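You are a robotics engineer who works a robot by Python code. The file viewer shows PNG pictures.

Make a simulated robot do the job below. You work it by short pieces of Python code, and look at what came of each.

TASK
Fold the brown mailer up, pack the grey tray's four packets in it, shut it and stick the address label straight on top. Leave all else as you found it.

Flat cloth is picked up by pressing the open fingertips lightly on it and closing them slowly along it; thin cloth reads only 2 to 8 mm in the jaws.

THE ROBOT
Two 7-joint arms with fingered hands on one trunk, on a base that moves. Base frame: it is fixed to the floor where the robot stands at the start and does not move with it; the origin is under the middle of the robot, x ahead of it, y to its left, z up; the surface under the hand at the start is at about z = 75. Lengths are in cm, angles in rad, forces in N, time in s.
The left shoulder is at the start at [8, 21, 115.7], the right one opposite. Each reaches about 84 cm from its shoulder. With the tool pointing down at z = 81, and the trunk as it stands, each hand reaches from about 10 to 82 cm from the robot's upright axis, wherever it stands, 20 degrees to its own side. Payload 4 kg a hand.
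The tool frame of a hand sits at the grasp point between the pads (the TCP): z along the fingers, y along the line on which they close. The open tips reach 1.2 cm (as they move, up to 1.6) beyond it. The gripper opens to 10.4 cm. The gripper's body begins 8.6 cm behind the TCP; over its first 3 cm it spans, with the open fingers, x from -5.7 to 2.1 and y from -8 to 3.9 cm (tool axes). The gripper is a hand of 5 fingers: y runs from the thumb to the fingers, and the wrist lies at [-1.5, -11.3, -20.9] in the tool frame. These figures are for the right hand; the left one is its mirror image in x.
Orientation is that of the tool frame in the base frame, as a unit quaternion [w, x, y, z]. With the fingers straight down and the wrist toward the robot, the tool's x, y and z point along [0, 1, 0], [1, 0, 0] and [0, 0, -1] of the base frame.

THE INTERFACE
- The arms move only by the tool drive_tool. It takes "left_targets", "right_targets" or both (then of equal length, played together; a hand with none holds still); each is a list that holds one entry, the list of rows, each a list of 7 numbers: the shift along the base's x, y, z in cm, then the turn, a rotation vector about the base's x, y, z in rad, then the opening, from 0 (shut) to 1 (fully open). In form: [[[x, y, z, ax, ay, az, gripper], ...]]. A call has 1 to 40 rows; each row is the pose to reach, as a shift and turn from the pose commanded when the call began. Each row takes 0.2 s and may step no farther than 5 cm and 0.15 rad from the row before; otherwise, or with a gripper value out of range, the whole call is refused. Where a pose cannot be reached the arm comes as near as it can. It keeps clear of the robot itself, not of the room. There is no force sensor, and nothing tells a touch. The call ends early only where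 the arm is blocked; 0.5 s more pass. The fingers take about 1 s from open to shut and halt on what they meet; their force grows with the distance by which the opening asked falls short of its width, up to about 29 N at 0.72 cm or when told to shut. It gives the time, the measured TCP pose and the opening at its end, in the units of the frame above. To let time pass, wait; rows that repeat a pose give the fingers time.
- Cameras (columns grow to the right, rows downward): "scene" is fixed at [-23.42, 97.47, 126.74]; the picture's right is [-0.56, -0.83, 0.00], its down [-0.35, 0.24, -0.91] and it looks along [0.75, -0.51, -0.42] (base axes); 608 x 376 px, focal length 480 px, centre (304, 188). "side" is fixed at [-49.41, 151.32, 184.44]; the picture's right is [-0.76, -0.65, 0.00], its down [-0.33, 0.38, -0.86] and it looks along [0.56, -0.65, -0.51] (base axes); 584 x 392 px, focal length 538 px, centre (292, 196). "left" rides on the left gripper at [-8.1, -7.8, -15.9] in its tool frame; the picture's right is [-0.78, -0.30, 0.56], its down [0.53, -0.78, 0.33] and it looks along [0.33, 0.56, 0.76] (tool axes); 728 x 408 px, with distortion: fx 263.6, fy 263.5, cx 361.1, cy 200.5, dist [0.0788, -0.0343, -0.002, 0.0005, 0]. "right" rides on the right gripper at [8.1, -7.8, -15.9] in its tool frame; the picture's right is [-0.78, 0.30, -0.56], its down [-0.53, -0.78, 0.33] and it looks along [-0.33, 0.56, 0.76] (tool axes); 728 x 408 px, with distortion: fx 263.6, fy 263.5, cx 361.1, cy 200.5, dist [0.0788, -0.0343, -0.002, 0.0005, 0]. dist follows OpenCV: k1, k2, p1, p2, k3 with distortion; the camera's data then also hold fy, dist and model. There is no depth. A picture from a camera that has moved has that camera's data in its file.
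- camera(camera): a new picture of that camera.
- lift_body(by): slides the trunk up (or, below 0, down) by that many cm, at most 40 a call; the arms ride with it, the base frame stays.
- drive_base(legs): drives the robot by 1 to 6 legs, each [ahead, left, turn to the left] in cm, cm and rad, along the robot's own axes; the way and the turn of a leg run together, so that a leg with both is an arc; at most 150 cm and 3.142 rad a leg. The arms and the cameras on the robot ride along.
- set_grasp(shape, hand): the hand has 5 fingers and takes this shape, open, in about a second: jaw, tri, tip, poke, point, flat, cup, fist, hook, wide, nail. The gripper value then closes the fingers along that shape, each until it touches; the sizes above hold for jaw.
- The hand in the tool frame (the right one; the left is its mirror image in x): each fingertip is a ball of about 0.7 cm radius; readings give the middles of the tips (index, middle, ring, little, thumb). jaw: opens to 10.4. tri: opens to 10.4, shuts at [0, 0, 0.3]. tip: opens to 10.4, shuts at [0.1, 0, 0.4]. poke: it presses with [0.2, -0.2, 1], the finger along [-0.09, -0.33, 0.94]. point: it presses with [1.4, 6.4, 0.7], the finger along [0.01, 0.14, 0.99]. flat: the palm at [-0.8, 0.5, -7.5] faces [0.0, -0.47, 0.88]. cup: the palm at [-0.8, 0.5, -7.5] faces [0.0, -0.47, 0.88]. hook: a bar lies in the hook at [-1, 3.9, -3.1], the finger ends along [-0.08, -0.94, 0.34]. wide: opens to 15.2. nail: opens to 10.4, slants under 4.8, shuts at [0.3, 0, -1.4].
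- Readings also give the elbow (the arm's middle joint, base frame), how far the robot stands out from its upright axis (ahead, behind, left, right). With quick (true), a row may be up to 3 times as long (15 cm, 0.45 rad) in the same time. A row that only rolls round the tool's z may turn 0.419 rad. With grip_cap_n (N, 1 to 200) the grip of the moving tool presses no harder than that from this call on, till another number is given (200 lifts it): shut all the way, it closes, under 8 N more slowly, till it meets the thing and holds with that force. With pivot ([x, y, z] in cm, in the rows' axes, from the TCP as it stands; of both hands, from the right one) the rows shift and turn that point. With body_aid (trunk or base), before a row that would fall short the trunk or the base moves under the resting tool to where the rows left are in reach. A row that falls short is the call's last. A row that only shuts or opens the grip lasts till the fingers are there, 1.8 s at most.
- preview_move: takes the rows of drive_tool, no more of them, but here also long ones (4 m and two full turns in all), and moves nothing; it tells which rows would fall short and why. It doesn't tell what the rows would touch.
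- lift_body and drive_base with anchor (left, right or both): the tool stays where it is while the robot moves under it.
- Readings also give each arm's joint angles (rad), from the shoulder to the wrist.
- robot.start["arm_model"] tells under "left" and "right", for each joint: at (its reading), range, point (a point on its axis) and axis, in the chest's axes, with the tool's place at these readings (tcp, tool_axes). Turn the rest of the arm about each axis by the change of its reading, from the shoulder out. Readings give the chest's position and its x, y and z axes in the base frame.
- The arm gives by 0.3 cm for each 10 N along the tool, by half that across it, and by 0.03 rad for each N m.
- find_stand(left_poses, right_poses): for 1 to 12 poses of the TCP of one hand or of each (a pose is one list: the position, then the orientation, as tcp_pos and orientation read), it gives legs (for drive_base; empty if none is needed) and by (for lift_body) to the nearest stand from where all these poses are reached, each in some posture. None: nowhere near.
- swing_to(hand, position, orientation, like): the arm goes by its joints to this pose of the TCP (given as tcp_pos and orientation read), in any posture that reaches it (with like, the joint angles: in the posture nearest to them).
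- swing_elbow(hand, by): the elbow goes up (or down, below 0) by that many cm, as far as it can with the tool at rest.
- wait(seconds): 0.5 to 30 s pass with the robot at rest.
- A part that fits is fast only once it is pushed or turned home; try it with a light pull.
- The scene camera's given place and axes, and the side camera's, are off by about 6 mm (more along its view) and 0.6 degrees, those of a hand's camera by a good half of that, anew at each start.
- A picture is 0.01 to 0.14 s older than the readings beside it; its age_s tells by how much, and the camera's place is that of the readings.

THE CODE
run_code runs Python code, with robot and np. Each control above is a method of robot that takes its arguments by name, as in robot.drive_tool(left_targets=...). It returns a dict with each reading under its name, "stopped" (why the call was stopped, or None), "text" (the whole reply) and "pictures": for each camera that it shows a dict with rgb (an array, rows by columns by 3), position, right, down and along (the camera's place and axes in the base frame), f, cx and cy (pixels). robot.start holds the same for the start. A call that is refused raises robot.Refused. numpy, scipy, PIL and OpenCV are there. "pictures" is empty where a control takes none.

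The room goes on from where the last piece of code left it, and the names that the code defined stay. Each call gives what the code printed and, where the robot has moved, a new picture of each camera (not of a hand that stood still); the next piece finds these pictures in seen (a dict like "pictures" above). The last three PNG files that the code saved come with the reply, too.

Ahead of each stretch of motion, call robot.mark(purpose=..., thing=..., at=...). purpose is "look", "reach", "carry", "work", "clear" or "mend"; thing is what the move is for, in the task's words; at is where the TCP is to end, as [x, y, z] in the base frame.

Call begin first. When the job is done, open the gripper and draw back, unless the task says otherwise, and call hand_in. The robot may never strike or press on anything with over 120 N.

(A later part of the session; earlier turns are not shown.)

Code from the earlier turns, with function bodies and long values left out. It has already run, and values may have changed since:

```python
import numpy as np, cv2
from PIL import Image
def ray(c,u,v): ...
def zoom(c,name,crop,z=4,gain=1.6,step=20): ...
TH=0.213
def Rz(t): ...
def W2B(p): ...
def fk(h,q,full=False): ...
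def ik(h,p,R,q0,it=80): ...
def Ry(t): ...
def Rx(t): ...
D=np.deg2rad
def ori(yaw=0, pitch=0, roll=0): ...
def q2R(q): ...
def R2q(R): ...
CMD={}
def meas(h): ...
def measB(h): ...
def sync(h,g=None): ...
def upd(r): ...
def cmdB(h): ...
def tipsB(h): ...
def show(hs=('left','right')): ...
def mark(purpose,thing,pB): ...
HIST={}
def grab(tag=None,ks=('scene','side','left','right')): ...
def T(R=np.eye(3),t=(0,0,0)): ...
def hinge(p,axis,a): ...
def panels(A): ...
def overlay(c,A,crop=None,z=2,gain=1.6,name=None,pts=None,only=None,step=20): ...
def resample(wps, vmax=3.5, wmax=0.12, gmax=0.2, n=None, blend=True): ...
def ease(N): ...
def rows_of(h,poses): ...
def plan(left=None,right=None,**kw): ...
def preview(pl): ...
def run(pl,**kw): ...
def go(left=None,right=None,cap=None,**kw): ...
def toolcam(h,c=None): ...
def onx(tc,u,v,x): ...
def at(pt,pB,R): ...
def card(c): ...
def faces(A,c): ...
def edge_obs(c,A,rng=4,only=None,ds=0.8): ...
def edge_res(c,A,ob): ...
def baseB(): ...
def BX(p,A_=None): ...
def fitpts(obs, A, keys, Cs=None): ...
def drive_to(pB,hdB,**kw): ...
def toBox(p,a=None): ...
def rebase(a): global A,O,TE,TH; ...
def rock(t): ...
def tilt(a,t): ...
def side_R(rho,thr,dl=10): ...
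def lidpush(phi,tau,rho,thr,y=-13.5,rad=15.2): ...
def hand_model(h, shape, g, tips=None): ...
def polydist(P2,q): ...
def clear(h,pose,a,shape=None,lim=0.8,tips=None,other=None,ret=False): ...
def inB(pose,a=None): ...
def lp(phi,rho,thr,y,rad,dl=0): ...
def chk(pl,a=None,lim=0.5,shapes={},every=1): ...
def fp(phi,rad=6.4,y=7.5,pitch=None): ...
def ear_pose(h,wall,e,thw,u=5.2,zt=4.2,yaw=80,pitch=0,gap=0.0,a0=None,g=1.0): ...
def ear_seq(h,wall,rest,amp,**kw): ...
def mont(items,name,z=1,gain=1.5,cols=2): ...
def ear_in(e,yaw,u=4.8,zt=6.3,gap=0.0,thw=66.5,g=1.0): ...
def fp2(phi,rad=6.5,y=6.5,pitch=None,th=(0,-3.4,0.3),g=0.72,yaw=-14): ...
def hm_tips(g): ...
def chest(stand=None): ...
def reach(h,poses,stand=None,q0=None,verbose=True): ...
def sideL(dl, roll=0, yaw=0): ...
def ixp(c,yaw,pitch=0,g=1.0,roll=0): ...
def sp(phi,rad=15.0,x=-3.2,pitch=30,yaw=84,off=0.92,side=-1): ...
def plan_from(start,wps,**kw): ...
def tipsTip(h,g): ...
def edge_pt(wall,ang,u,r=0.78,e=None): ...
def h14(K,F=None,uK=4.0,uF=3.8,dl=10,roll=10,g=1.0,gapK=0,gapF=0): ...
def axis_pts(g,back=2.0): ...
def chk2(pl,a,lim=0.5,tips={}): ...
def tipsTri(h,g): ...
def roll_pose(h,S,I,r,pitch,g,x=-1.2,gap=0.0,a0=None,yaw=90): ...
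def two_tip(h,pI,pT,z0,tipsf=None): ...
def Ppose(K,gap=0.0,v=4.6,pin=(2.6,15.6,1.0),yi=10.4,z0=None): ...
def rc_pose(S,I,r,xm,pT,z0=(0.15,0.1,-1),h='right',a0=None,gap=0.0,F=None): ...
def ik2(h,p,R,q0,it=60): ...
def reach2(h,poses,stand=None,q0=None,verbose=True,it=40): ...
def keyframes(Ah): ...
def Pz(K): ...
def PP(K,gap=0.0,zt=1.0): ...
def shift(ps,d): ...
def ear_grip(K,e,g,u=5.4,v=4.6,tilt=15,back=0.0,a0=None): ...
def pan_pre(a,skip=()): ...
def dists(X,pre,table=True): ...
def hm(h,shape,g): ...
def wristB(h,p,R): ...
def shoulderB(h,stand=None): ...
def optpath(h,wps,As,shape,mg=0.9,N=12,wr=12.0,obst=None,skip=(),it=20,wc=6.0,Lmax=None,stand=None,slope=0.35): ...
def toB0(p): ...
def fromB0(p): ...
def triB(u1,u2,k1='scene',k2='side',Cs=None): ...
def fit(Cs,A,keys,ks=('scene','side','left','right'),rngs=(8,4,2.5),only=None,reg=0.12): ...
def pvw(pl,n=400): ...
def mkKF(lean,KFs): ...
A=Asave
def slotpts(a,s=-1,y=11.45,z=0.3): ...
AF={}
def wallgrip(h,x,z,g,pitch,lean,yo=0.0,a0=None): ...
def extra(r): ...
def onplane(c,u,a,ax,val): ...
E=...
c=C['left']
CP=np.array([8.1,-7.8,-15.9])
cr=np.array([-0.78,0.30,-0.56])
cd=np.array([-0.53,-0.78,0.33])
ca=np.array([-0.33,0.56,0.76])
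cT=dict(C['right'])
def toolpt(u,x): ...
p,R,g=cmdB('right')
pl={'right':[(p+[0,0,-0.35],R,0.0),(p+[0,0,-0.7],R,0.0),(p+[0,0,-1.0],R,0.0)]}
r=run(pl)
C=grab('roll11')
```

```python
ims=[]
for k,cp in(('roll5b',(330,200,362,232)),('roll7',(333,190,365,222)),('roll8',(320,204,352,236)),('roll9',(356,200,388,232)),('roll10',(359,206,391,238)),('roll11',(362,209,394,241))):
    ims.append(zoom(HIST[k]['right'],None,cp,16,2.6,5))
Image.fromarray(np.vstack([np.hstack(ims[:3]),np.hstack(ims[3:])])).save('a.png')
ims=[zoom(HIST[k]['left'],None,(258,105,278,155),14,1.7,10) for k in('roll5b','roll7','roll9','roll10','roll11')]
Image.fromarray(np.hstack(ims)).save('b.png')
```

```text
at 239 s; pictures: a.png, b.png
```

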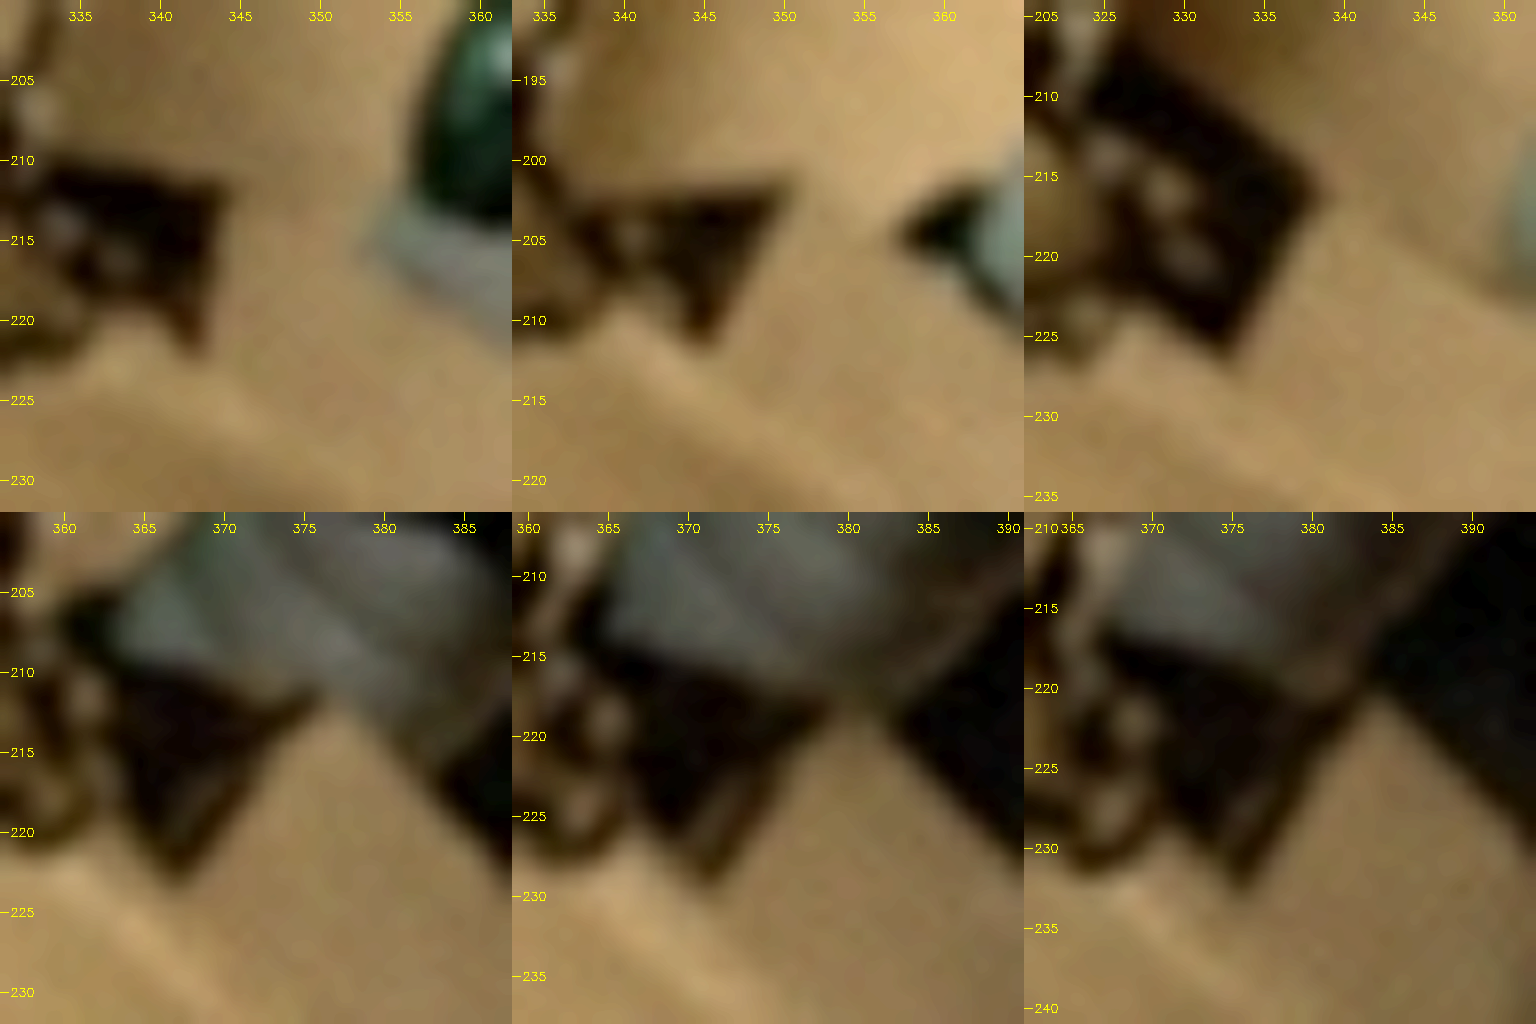

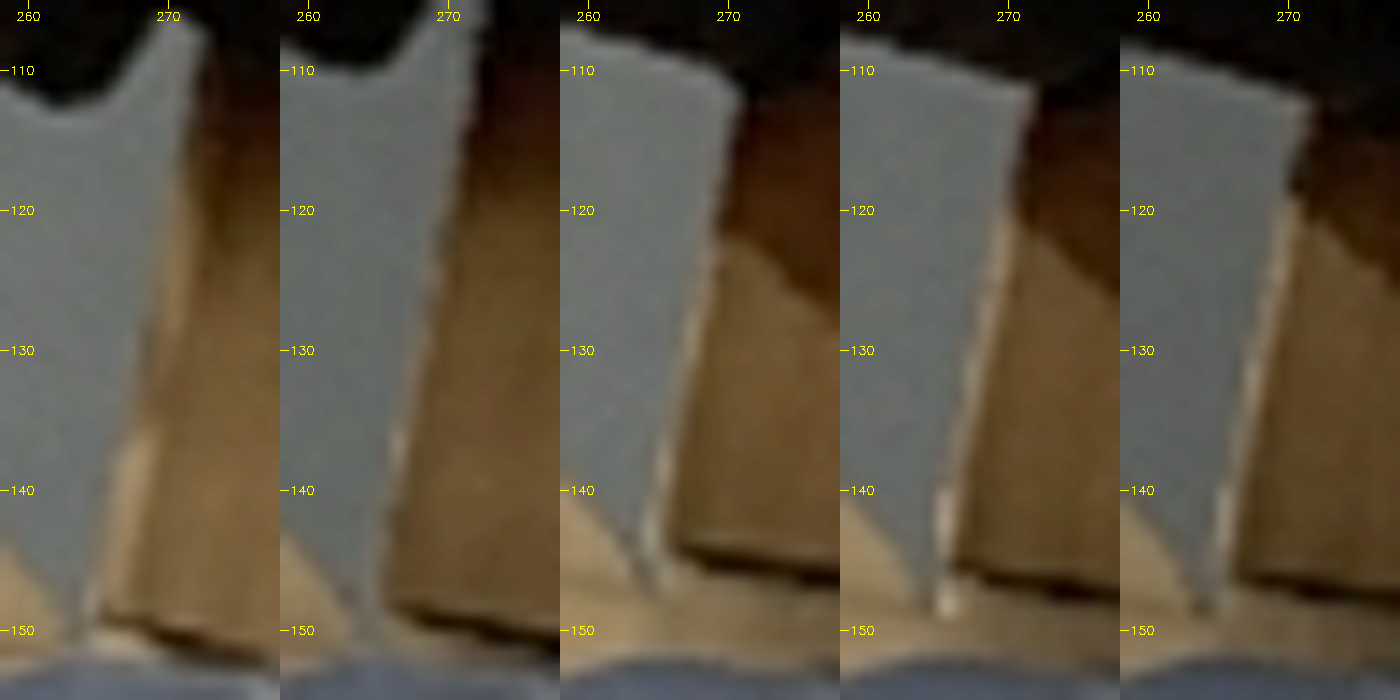

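```python
p,R,g=cmdB('right')
mark('work','the mailer\'s right wall, checking that its tabs hold',p+[0,0,1.5])
pl={'right':[(p+[0,0,0.7],R,0.0),(p+[0,0,1.3],R,0.15),(p+[0,0,1.5],R,0.26),(p+[0,0,1.5],R,0.26)]}
r=run(pl); print(extra(r)); show(('right',))
C=grab('roll12')
mont([(HIST[k]['left'],(255,0,355,170)) for k in('roll8','roll11','roll12')],'a.png',z=5,gain=3.5,cols=3)
zoom(C['right'],'b.png',(240,150,440,330),5,2.2)
```

```text
[]
right tri tcpB [  1.37 -11.33   2.45] err [-0.07  0.09 -0.16] rot err [-0.004  0.     0.002] w 2.75
   tips tool [[0.75, 1.07, 0.0], [-0.84, 1.22, -0.08], [-2.62, -0.3, -6.32], [-3.68, -0.55, -7.11], [-0.11, -2.02, 0.06]]
   tips B [[0.64, -10.41, 1.87], [2.06, -10.02, 2.49], [1.26, -9.71, 9.1], [1.93, -9.61, 10.27], [1.58, -13.27, 3.0]]
   q [-1.058, 0.391, 0.855, 1.723, 0.065, -1.618, -1.663] elbowB [-32.1 -17.9  11.5]
base [-42.9  -5.4] -0.066 chest z 114.65 t 240.5
at 240 s; pictures: scene, right, side, a.png, b.png
```

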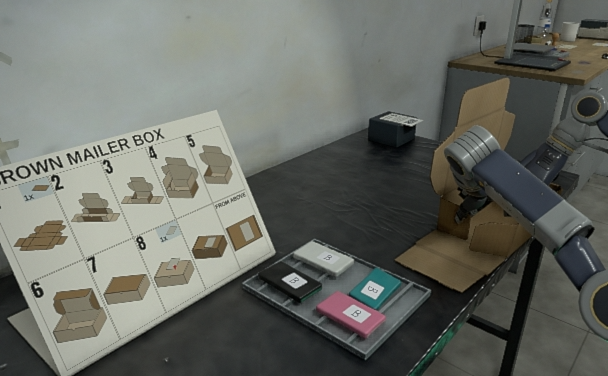

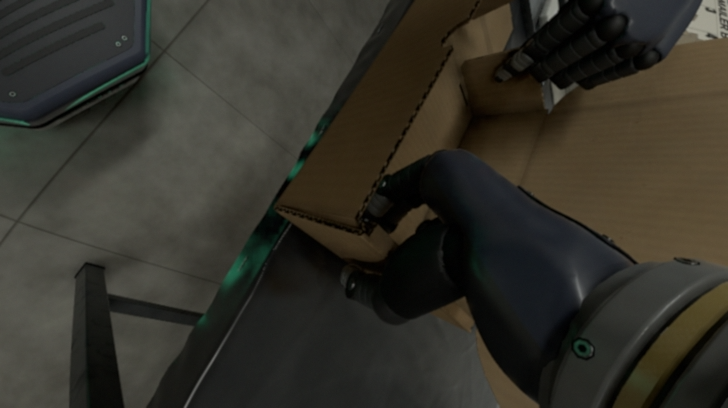

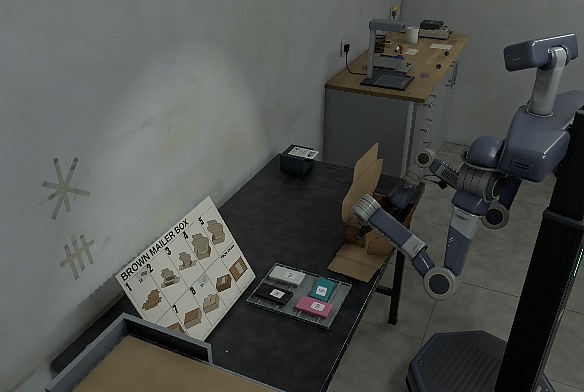

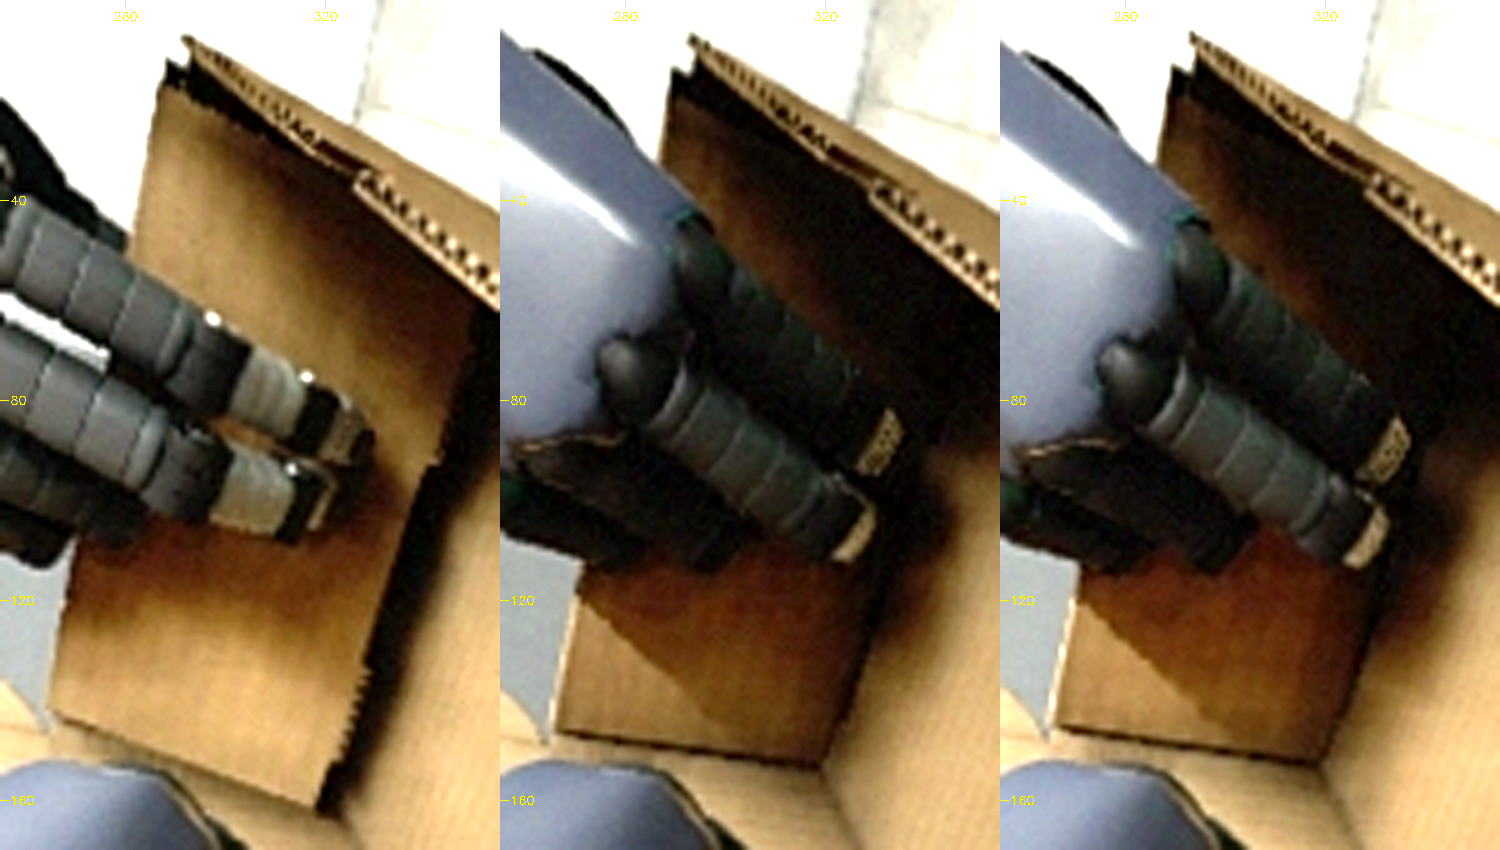

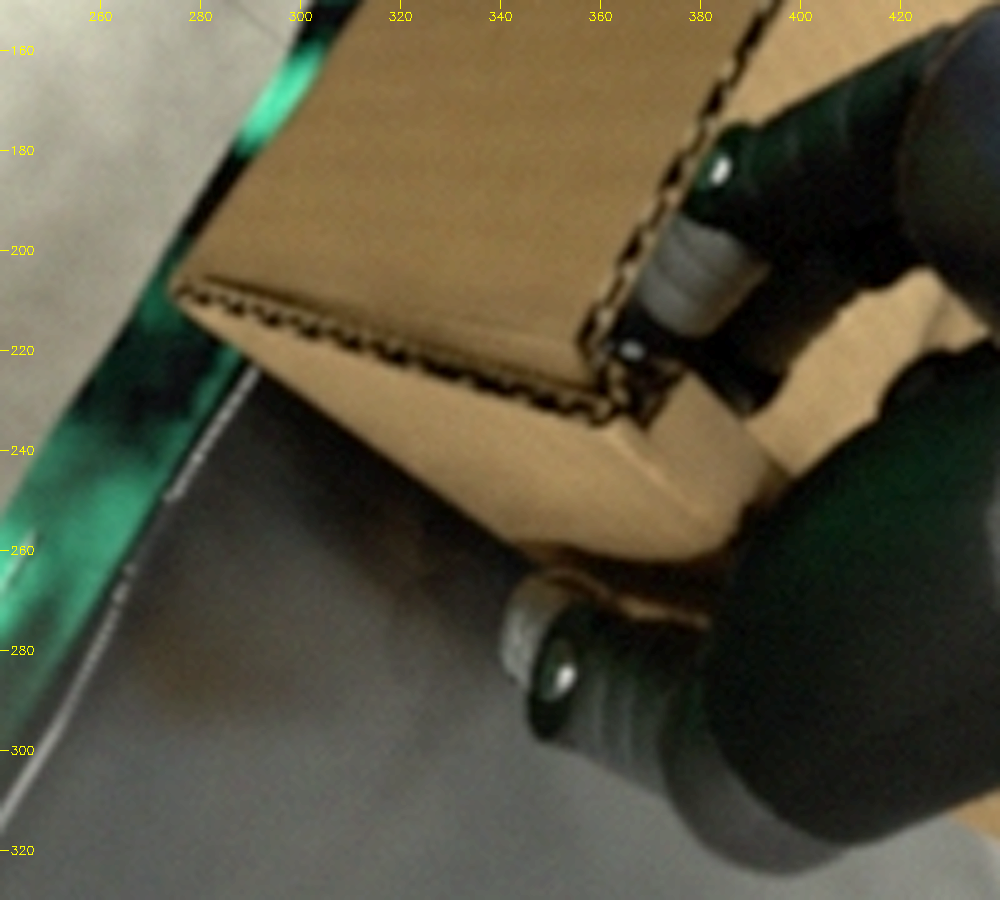

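```python
a=fit(C,dict(A,IR=180,SR=90,eKR=90,eFR=90,dy=0.1,yaw=7,eKL=89),['dx','dy','yaw','K','lid','F'],ks=('scene','side'))
A.update({k:float(a[k]) for k in['dx','dy','yaw','K','lid']}); A.update(IR=180,SR=90,eKR=90,eFR=90,eKL=89,F=86)
# keep the commanded poses, move the frame onto the box
rebase(A); print(A)
show()
def ear_grip2(K,e,eo,g,u=5.25,v=4.35,tilt=30):
    (p,R,_),a_=ear_grip(K,eo,g,u=u,v=v,tilt=tilt); (p2,R2,_),a_=ear_grip(K,e,g,u=u,v=v,tilt=tilt)
    return (at([0,0,0.4],p2+R2@[0,0,0.4],R),R,g),a_
print(np.round(ear_grip2(87.5,89,79,0)[0][0],2),np.round(cmdB('left')[0],2))
arc=[ear_grip2(87.5,e,eo,0.0) for e,eo in((100,87),(110,95),(120,103))]
for ps,a_ in arc: print(np.round(ps[0],1),clear('left',ps,a_,lim=1.2,tips=tipsTip('left',0),other=(cmdB('right'),'tri')))
ps=arc[-1][0]; print('open',clear('left',(ps[0],ps[1],1.0),dict(A,eKL=92),lim=1.5,tips=tipsTri('left',1),other=(cmdB('right'),'tri')))
print(np.round(ps[0]+np.array(tipsTri('left',1))@ps[1].T,1).tolist())
_=reach2('left',[q[0] for q in arc])
```

```text
{'dx': 1.43, 'dy': -0.06, 'yaw': 7.08, 'K': 87.71, 'lid': 4.09, 'F': 85.87} {'scene': (192, 0.34), 'side': (233, 0.27)}
{'dx': 0, 'dy': 0, 'yaw': 0, 'F': 86, 'K': 87.71, 'lid': 4.09, 'flR': np.float64(1.84), 'flL': 0, 'tuck': 0, 'eFL': 56.85, 'eKL': 89, 'eKR': 90, 'eFR': 90, 'SR': 90, 'IR': 180}
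left tip tcpB [ 2.52 12.15  5.21] err [ 0.1   0.01 -0.13] rot err [-0.004  0.005 -0.007] w 0.01
   tips tool [[-0.22, 0.46, 0.34], [0.8, -0.18, -5.84], [2.5, -0.42, -6.63], [3.78, -0.59, -6.99], [0.02, -0.74, 0.29]]
   tips B [[2.39, 11.7, 4.81], [0.64, 12.76, 10.76], [1.82, 12.78, 12.24], [2.8, 12.76, 13.15], [2.82, 12.84, 4.96]]
   q [1.407, 0.482, -1.309, 1.815, 1.136, -1.438, -1.628] elbowB [-30.3  32.5  12.7]
right tri tcpB [ -1.45 -11.18   2.45] err [-0.05  0.1  -0.16] rot err [-0.004  0.001  0.002] w 2.75
   tips tool [[0.75, 1.07, 0.0], [-0.84, 1.22, -0.08], [-2.62, -0.3, -6.32], [-3.68, -0.55, -7.11], [-0.11, -2.02, 0.06]]
   tips B [[-2.06, -10.18, 1.87], [-0.61, -9.96, 2.49], [-1.36, -9.56, 9.1], [-0.68, -9.54, 10.27], [-1.48, -13.12, 3.0]]
   q [-1.058, 0.391, 0.855, 1.723, 0.065, -1.618, -1.663] elbowB [-35.5 -13.6  11.5]
base [-44.7   0.1] -0.19 chest z 114.65 t 240.5
[ 2.46 12.03  5.08] [ 2.42 12.14  5.34]
[ 2.5 11.   5.1] ixT-eKL:-0.2 thT-eKL:-0.2 thM-eKL:0.2 ixM-eKL:0.4 thP-eKL:0.5 mdM-eKL:1.1
[ 2.8 10.1  5.1] ixT-eKL:-0.2 thT-eKL:-0.2 thM-eKL:0.2 ixM-eKL:0.3 thP-eKL:0.6 mdM-eKL:1.1
[3.2 9.2 5. ] ixT-eKL:-0.2 thT-eKL:-0.2 thM-eKL:0.2 ixM-eKL:0.3 thP-eKL:0.6 mdM-eKL:1.1
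open thP-eKL:1.2
[[3.9, 3.4, 4.4], [5.4, 3.7, 5.2], [2.6, 9.8, 11.1], [3.3, 10.0, 12.2], [1.9, 15.0, 4.9]]
l [ 2.5 11.   5.1] err 0.00 q [ 1.23  0.23 -1.02  1.88  0.86 -1.52 -1.59] margin 0.49@6 elbow [-32.  25.  10.]
l [ 2.8 10.1  5.1] err 0.00 q [ 0.98  0.11 -0.78  1.94  0.68 -1.48 -1.51] margin 0.52@6 elbow [-33.  22.  10.]
l [3.2 9.2 5. ] err 0.00 q [ 0.83  0.06 -0.7   1.97  0.53 -1.4  -1.36] margin 0.60@4 elbow [-34.  20.  10.]
at 240 s; pictures: none, as the robot has not moved
```

```python
pr,Rr,_=cmdB('right'); pr=pr+[0,-0.2,0]
mark('work','the mailer\'s back-left ear, folded inward',arc[-1][0][0])
run({'right':[(pr,Rr,0.0)]})
pl=plan(left=[shift(q[0],[0,0.05,0.2]) for q in arc],wmax=0.1)
if pvw(pl,100):
    run(pl)
    mark('clear','the mailer\'s back-left ear',arc[-1][0][0])
    upd(robot.set_grasp(shape='tri',hand='left')); CMD['left'][2]=1.0
    show()
    C=grab('earKL')
    a=fit(C,A,['dx','dy','yaw','K','lid','F'],ks=('scene','side'))
    overlay(C['scene'],a,(380,130,608,310),5,1.6,'a.png')
    overlay(C['left'],a,None,2,1.8,'c.png')
```

```text
every row is in reach
left fingertips at the last pose, as now bent (base frame): [[32.3, 19.0, 79.6
left tri tcpB [3.17 9.26 5.12] err [ 0.   -0.02 -0.13] rot err [-0.001 -0.004 -0.004] w 9.39
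   tips tool [[-0.85, 5.28, 0.46], [0.86, 4.77, 0.43], [2.5, -0.61, -5.91], [3.61, -0.72, -6.41], [0.08, -5.38, 0.35]]
   tips B [[3.81, 4.0, 4.28], [5.16, 4.82, 5.1], [2.51, 9.69, 11.52], [3.22, 9.96, 12.48], [2.21, 14.56, 4.89]]
   q [1.466, 0.229, -1.45, 1.977, 0.616, -1.302, -1.211] elbowB [-33.1  25.7  10. ]
right tri tcpB [ -1.43 -11.49   2.56] err [-0.04 -0.01 -0.05] rot err [0.004 0.002 0.005] w 0.57
   tips tool [[0.95, 0.49, 0.39], [-1.07, 0.44, 0.35], [-2.55, -0.5, -6.3], [-3.73, -0.61, -6.91], [0.12, -1.51, 0.25]]
   tips B [[-2.13, -11.16, 1.73], [-0.28, -11.13, 2.53], [-1.41, -10.12, 9.24], [-0.54, -10.02, 10.25], [-1.56, -13.01, 2.7]]
   q [-1.047, 0.393, 0.86, 1.723, 0.075, -1.625, -1.674] elbowB [-35.5 -13.5  11.5]
base [-44.7   0.1] -0.19 chest z 114.61 t 243.8
{'dx': 0.37, 'dy': -0.36, 'yaw': -2.45, 'K': 87.87, 'lid': 3.75, 'F': 116.0} {'scene': (213, 0.31), 'side': (206, 0.22)}
at 244 s; pictures: scene, right, left, side, a.png, c.png
```

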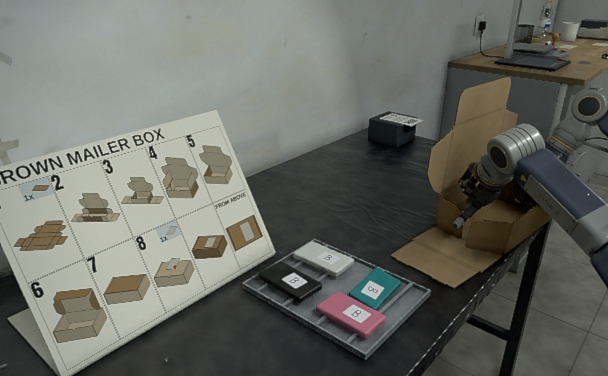

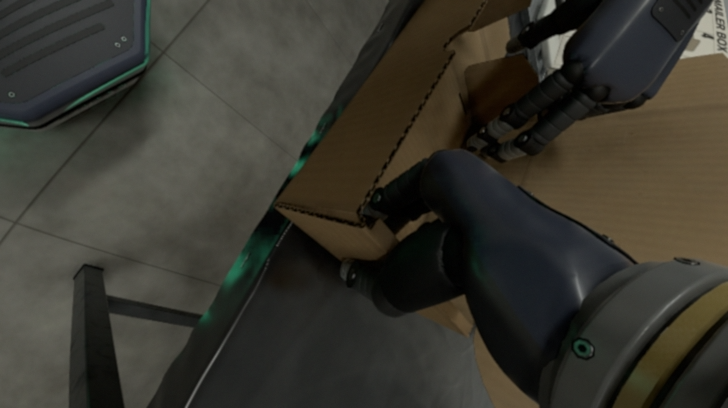

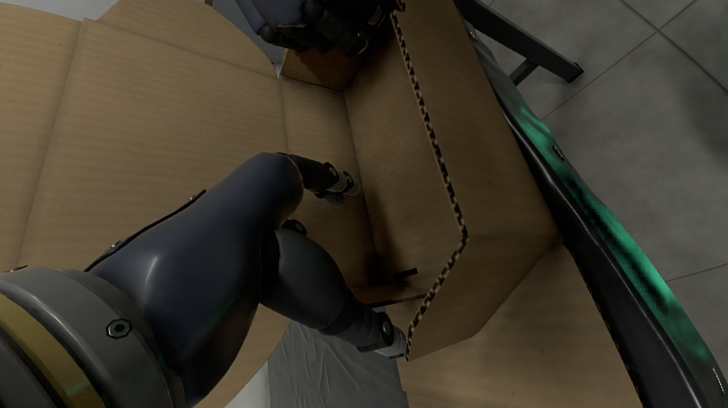

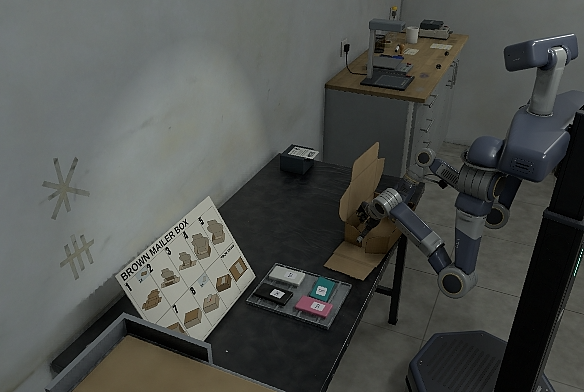

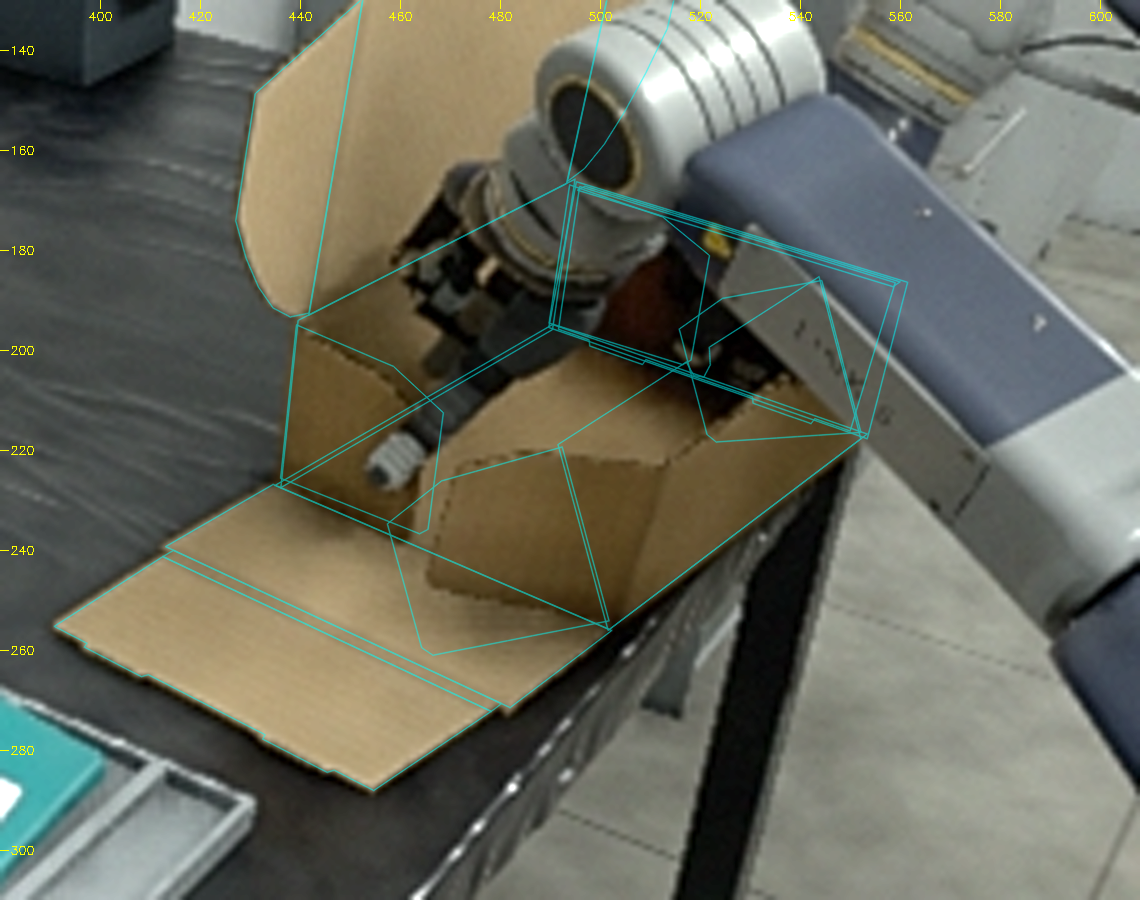

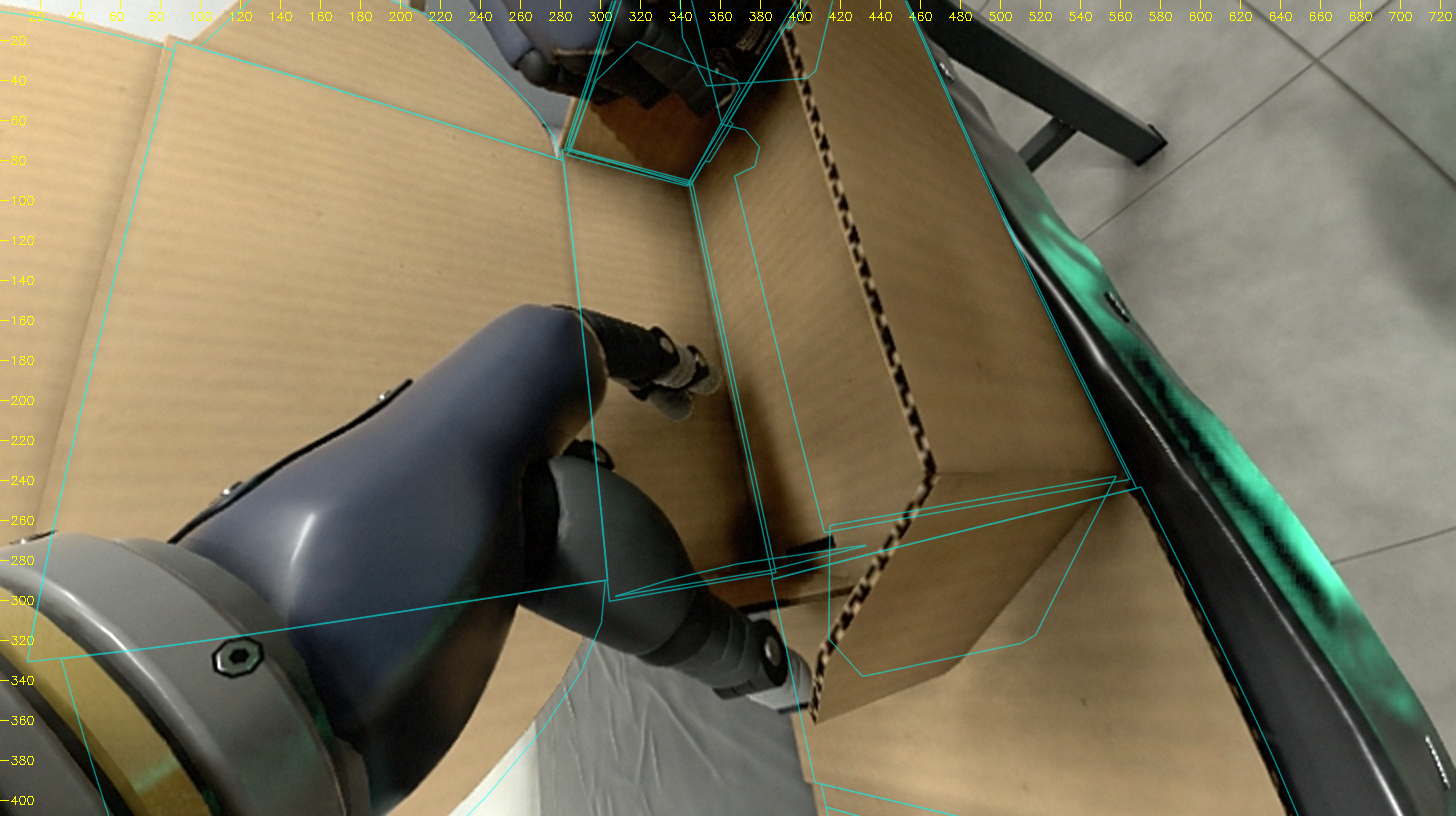

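```python
a=fit(C,A,['dx','dy','yaw','K','lid'],ks=('scene','side'))
a=fitpts([('left',408,361,'eFL',(-13.7,19.05)),('left',473,336,'eFL',(-8.2,18.9)),('left',466,236,'F',(-15.4,11.9)),('scene',462,238,'eKL',(8.2,18.9)),('scene',466,247,'eFL',(-8.2,18.9))],a,['eKL','eFL','F'])
a['F']=86; a['eKL']=77; rebase(a); A.update(eFL=float(a['eFL']))
def thumbpose(h,pT,yaw,lean,g,pitch=0):
    s=1 if h=='left' else -1
    R=Rz(D(yaw))@Ry(D(-lean))@ori(-s*90,pitch); return (at(tipsTri(h,g)[4],pT,R),R,g)
def earpt(n,e,u=5.4,v=4.9,off=0.85):
    a_=dict(A); a_[n]=e; M=panels(a_)[n][1]; x=7.7+v if n[1]=='K' else -7.65-v
    return (M@[x,11.9+u,0.15-off,1])[:3],a_
SW=[]
for e,yaw,lean,g in[(85,4,28,0.7),(110,-4,28,0.42),(135,-12,28,0.33),(155,-18,28,0.33),(172,-22,28,0.33)]:
    pT,a_=earpt('eKL',e); SW.append((thumbpose('left',pT,yaw,lean,g),a_))
SW.append((thumbpose('left',[3.6,7.6,9.0],-18,24,0.33),dict(A,eKL=130)))
SW.append((thumbpose('left',[-2.6,15.6,9.6],-8,16,0.33),dict(A,eKL=85)))
for e,off,yaw,lean,g in[(58,1.5,-5,12,0.33),(80,.85,-2,10,0.33),(105,.85,2,7,0.33),(130,.85,6,4,0.33),(152,.85,10,0,0.33),(170,.85,12,-3,0.33)]:
    pT,a_=earpt('eFL',e,v=5.6,off=off); SW.append((thumbpose('left',pT,yaw,lean,g),dict(a_,eKL=85)))
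SW.append((thumbpose('left',[-4.8,8.0,9.6],8,3,0.36),dict(A,eKL=85,eFL=130)))
for ps,a_ in SW: print(a_['eKL'],a_['eFL'],np.round(ps[0],1),clear('left',ps,a_,lim=0.8,tips=tipsTri('left',ps[2]),other=(cmdB('right'),'tri')))
_=reach2('left',[q[0] for q in SW])
```

```text
{'dx': 0.4, 'dy': -0.37, 'yaw': -2.38, 'K': 88.05, 'lid': 3.58} {'scene': (212, 0.34), 'side': (208, 0.24)}
{'eKL': 80.97, 'eFL': 56.22, 'F': 85.35} [4.8, -3.4, 6.7, -5.0, 4.8, 6.3, 0.0, 0.0, 0.3, -0.4]
85 56.22 [2.8 8.9 5.5] thP-eKL:-0.7 thM-eKL:-0.3 thT-eKL:-0.0
110 56.22 [2.2 8.  5.6] thT-eKL:-0.0 thM-eKL:0.2 thP-eKL:0.3
135 56.22 [2.8 6.4 5.5] thT-eKL:0.0 thM-eKL:0.4 thP-eKL:0.7
155 56.22 [4.  5.1 5.5] thT-eKL:0.0 thM-eKL:0.4
172 56.22 [5.3 4.5 5.4] thT-eKL:0.0 thM-eKL:0.4 thP-eKL:0.7 thT-K:0.7
130 56.22 [2.7 5.4 9.3] 
85 56.22 [-3.  13.2  9.9] 
85 58 [-4.5 13.6  6.3] thT-eFL:0.7 thM-eFL:0.7
85 80 [-3.  11.3  6.4] thT-eFL:-0.0 thM-eFL:0.0 thP-eFL:0.2
85 105 [-2.6  8.9  6.5] thT-eFL:0.0 thM-eFL:0.0 thP-eFL:0.1
85 130 [-3.1  6.7  6.4] thM-eFL:-0.0 thT-eFL:-0.0 thP-eFL:0.1
85 152 [-4.3  5.2  6.3] thT-eFL:-0.0 thM-eFL:0.0 thP-eFL:0.1
85 170 [-5.8  4.4  6.2] thT-eFL:0.0 thM-eFL:0.0 thP-eFL:0.2
85 130 [-4.5  5.5  9.9] 
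l [2.8 8.9 5.5] err 0.00 q [ 1.15  0.24 -1.07  1.9   0.76 -1.42 -1.43] margin 0.59@6 elbow [-32.  24.  10.]
l [2.2 8.  5.6] err 0.00 q [ 1.13  0.29 -1.07  1.87  0.87 -1.46 -1.52] margin 0.55@6 elbow [-31.  25.  11.]
l [2.8 6.4 5.5] err 0.00 q [ 1.15  0.51 -1.26  1.78  1.08 -1.34 -1.51] margin 0.66@6 elbow [-28.  31.  13.]
l [4.  5.1 5.5] err 0.00 q [ 1.09  0.7  -1.36  1.69  1.27 -1.23 -1.54] margin 0.78@6 elbow [-25.  35.  16.]
l [5.3 4.5 5.4] err 0.00 q [ 1.02  0.8  -1.38  1.6   1.38 -1.19 -1.61] margin 0.81@6 elbow [-22.  36.  18.]
l [2.7 5.4 9.3] err 0.00 q [ 1.08  0.93 -1.43  1.75  1.43 -1.21 -1.36] margin 0.79@1 elbow [-22.  38.  21.]
l [-3.  13.2  9.9] err 0.00 q [ 1.43  1.05 -1.59  1.93  1.55 -1.22 -1.23] margin 0.44@1 elbow [-29.  44.  25.]
l [-4.5 13.6  6.3] err 0.00 q [ 1.46  1.1  -1.76  1.91  1.56 -1.09 -1.21] margin 0.40@1 elbow [-29.  45.  26.]
l [-3.  11.3  6.4] err 0.00 q [ 1.35  1.05 -1.69  1.87  1.49 -1.12 -1.07] margin 0.52@1 elbow [-27.  43.  25.]
l [-2.6  8.9  6.5] err 0.00 q [ 1.26  1.   -1.65  1.86  1.41 -1.14 -0.9 ] margin 0.61@1 elbow [-25.  42.  24.]
l [-3.1  6.7  6.4] err 0.00 q [ 1.19  0.97 -1.64  1.87  1.34 -1.14 -0.74] margin 0.67@1 elbow [-24.  41.  23.]
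l [-4.3  5.2  6.3] err 0.00 q [ 1.16  0.96 -1.64  1.89  1.31 -1.14 -0.6 ] margin 0.68@4 elbow [-23.  40.  22.]
l [-5.8  4.4  6.2] err 0.00 q [ 1.17  0.95 -1.67  1.91  1.31 -1.14 -0.52] margin 0.66@4 elbow [-23.  40.  22.]
l [-4.5  5.5  9.9] err 0.00 q [ 1.16  1.06 -1.6   1.96  1.37 -1.16 -0.56] margin 0.60@4 elbow [-22.  41.  25.]
at 244 s; pictures: none, as the robot has not moved
```

```python
W=[q[0] for q in SW]
s1=plan_from(cmdB('left'),W[:5],vmax=2.4,wmax=0.1); s1+=[W[4]]
s2=plan_from(W[4],W[5:8],vmax=2.8,wmax=0.1)
s3=plan_from(W[7],W[8:13],vmax=2.6,wmax=0.1); s3+=[W[12]]
out=thumbpose('left',[-2.5,20,11],4,10,0.45,pitch=12)
s4=plan_from(W[12],[W[13],thumbpose('left',[-3.5,13,11],6,6,0.4,pitch=4),out],vmax=3.2,wmax=0.1)
print(len(s1),len(s2),len(s3),len(s4))
chk2({'left':s2},[dict(A,eKL=e) for e in np.r_[165,150,120,np.full(len(s2)-3,88)]],0.4,{'left':tipsTri})
if pvw({'left':s1+s2+s3+s4},200):
    mark('work','the mailer\'s back-left ear, creased inward',W[4][0]); run({'left':s1},grip_cap_n=200)
    tb=tipsB('left'); print(np.round(tb[4],2))
    mark('work','the mailer\'s front-left ear, creased inward',W[12][0]); run({'left':s2+s3})
    tb=tipsB('left'); print(np.round(tb[4],2)); grab('earFLflat',('left','right'))
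    mark('reach','the mailer\'s left side panel',out[0]); run({'left':s4})
    show()
    C=grab('earsL')
    a=fit(C,dict(A,eKL=85,eFL=85),['dx','dy','yaw','K','lid'],ks=('scene','side'))
    overlay(C['scene'],a,(380,130,608,310),5,1.6,'a.png')
    overlay(C['left'],a,None,2,1.8,'c.png')
```

```text
9 8 7 7
0  L[4.6, 4.7, 6.5] thT-eKL:0.2
6  L[-4.0, 13.5, 7.5] thT-eFL:0.0
every row is in reach
left fingertips at the last pose, as now bent (base frame): [[26.5, 20.1, 87.5], [28.2, 20.4, 87.7], [27.2, 28.0, 92.6], [28.1, 28.5, 93.2], [25.1, 31.6, 85.3]]
[6.79 7.62 4.87]
[-5.95  6.89  5.81]
left tri tcpB [-2.37 17.09 11.76] err [ 0.1  -0.02 -0.17] rot err [-0.004  0.006 -0.003] w 4.66
   tips tool [[-0.98, 3.09, 0.47], [0.86, 2.99, 0.4], [2.54, -0.73, -5.44], [3.63, -0.74, -6.23], [-0.04, -3.05, 0.31]]
   tips B [[-3.15, 13.91, 11.79], [-1.36, 14.15, 12.14], [-0.86, 19.07, 17.27], [0.08, 19.31, 18.22], [-2.44, 20.01, 10.82]]
   q [1.415, 0.614, -1.079, 1.812, 1.454, -1.702, -1.278] elbowB [-31.2  34.4  14.3]
right tri tcpB [ -1.4  -11.17   2.52] err [-0.06 -0.   -0.09] rot err [0.008 0.006 0.004] w 0.43
   tips tool [[0.8, 0.4, 0.39], [-1.21, 0.35, 0.33], [-2.43, -0.41, -6.53], [-3.62, -0.48, -7.02], [-0.15, -1.5, 0.26]]
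   tips B [[-1.98, -10.94, 1.77], [-0.14, -10.83, 2.58], [-1.6, -9.69, 9.34], [-0.68, -9.55, 10.23], [-1.21, -12.67, 2.74]]
   q [-1.045, 0.389, 0.864, 1.721, 0.082, -1.623, -1.674] elbowB [-35.4 -14.4  11.9]
base [-45.1  -1.4] -0.148 chest z 114.7 t 251.8
{'dx': 0.29, 'dy': -0.07, 'yaw': -1.15, 'K': 87.6, 'lid': 4.02} {'scene': (171, 0.32), 'side': (237, 0.2)}
at 252 s; pictures: scene, left, side, a.png, c.png
```

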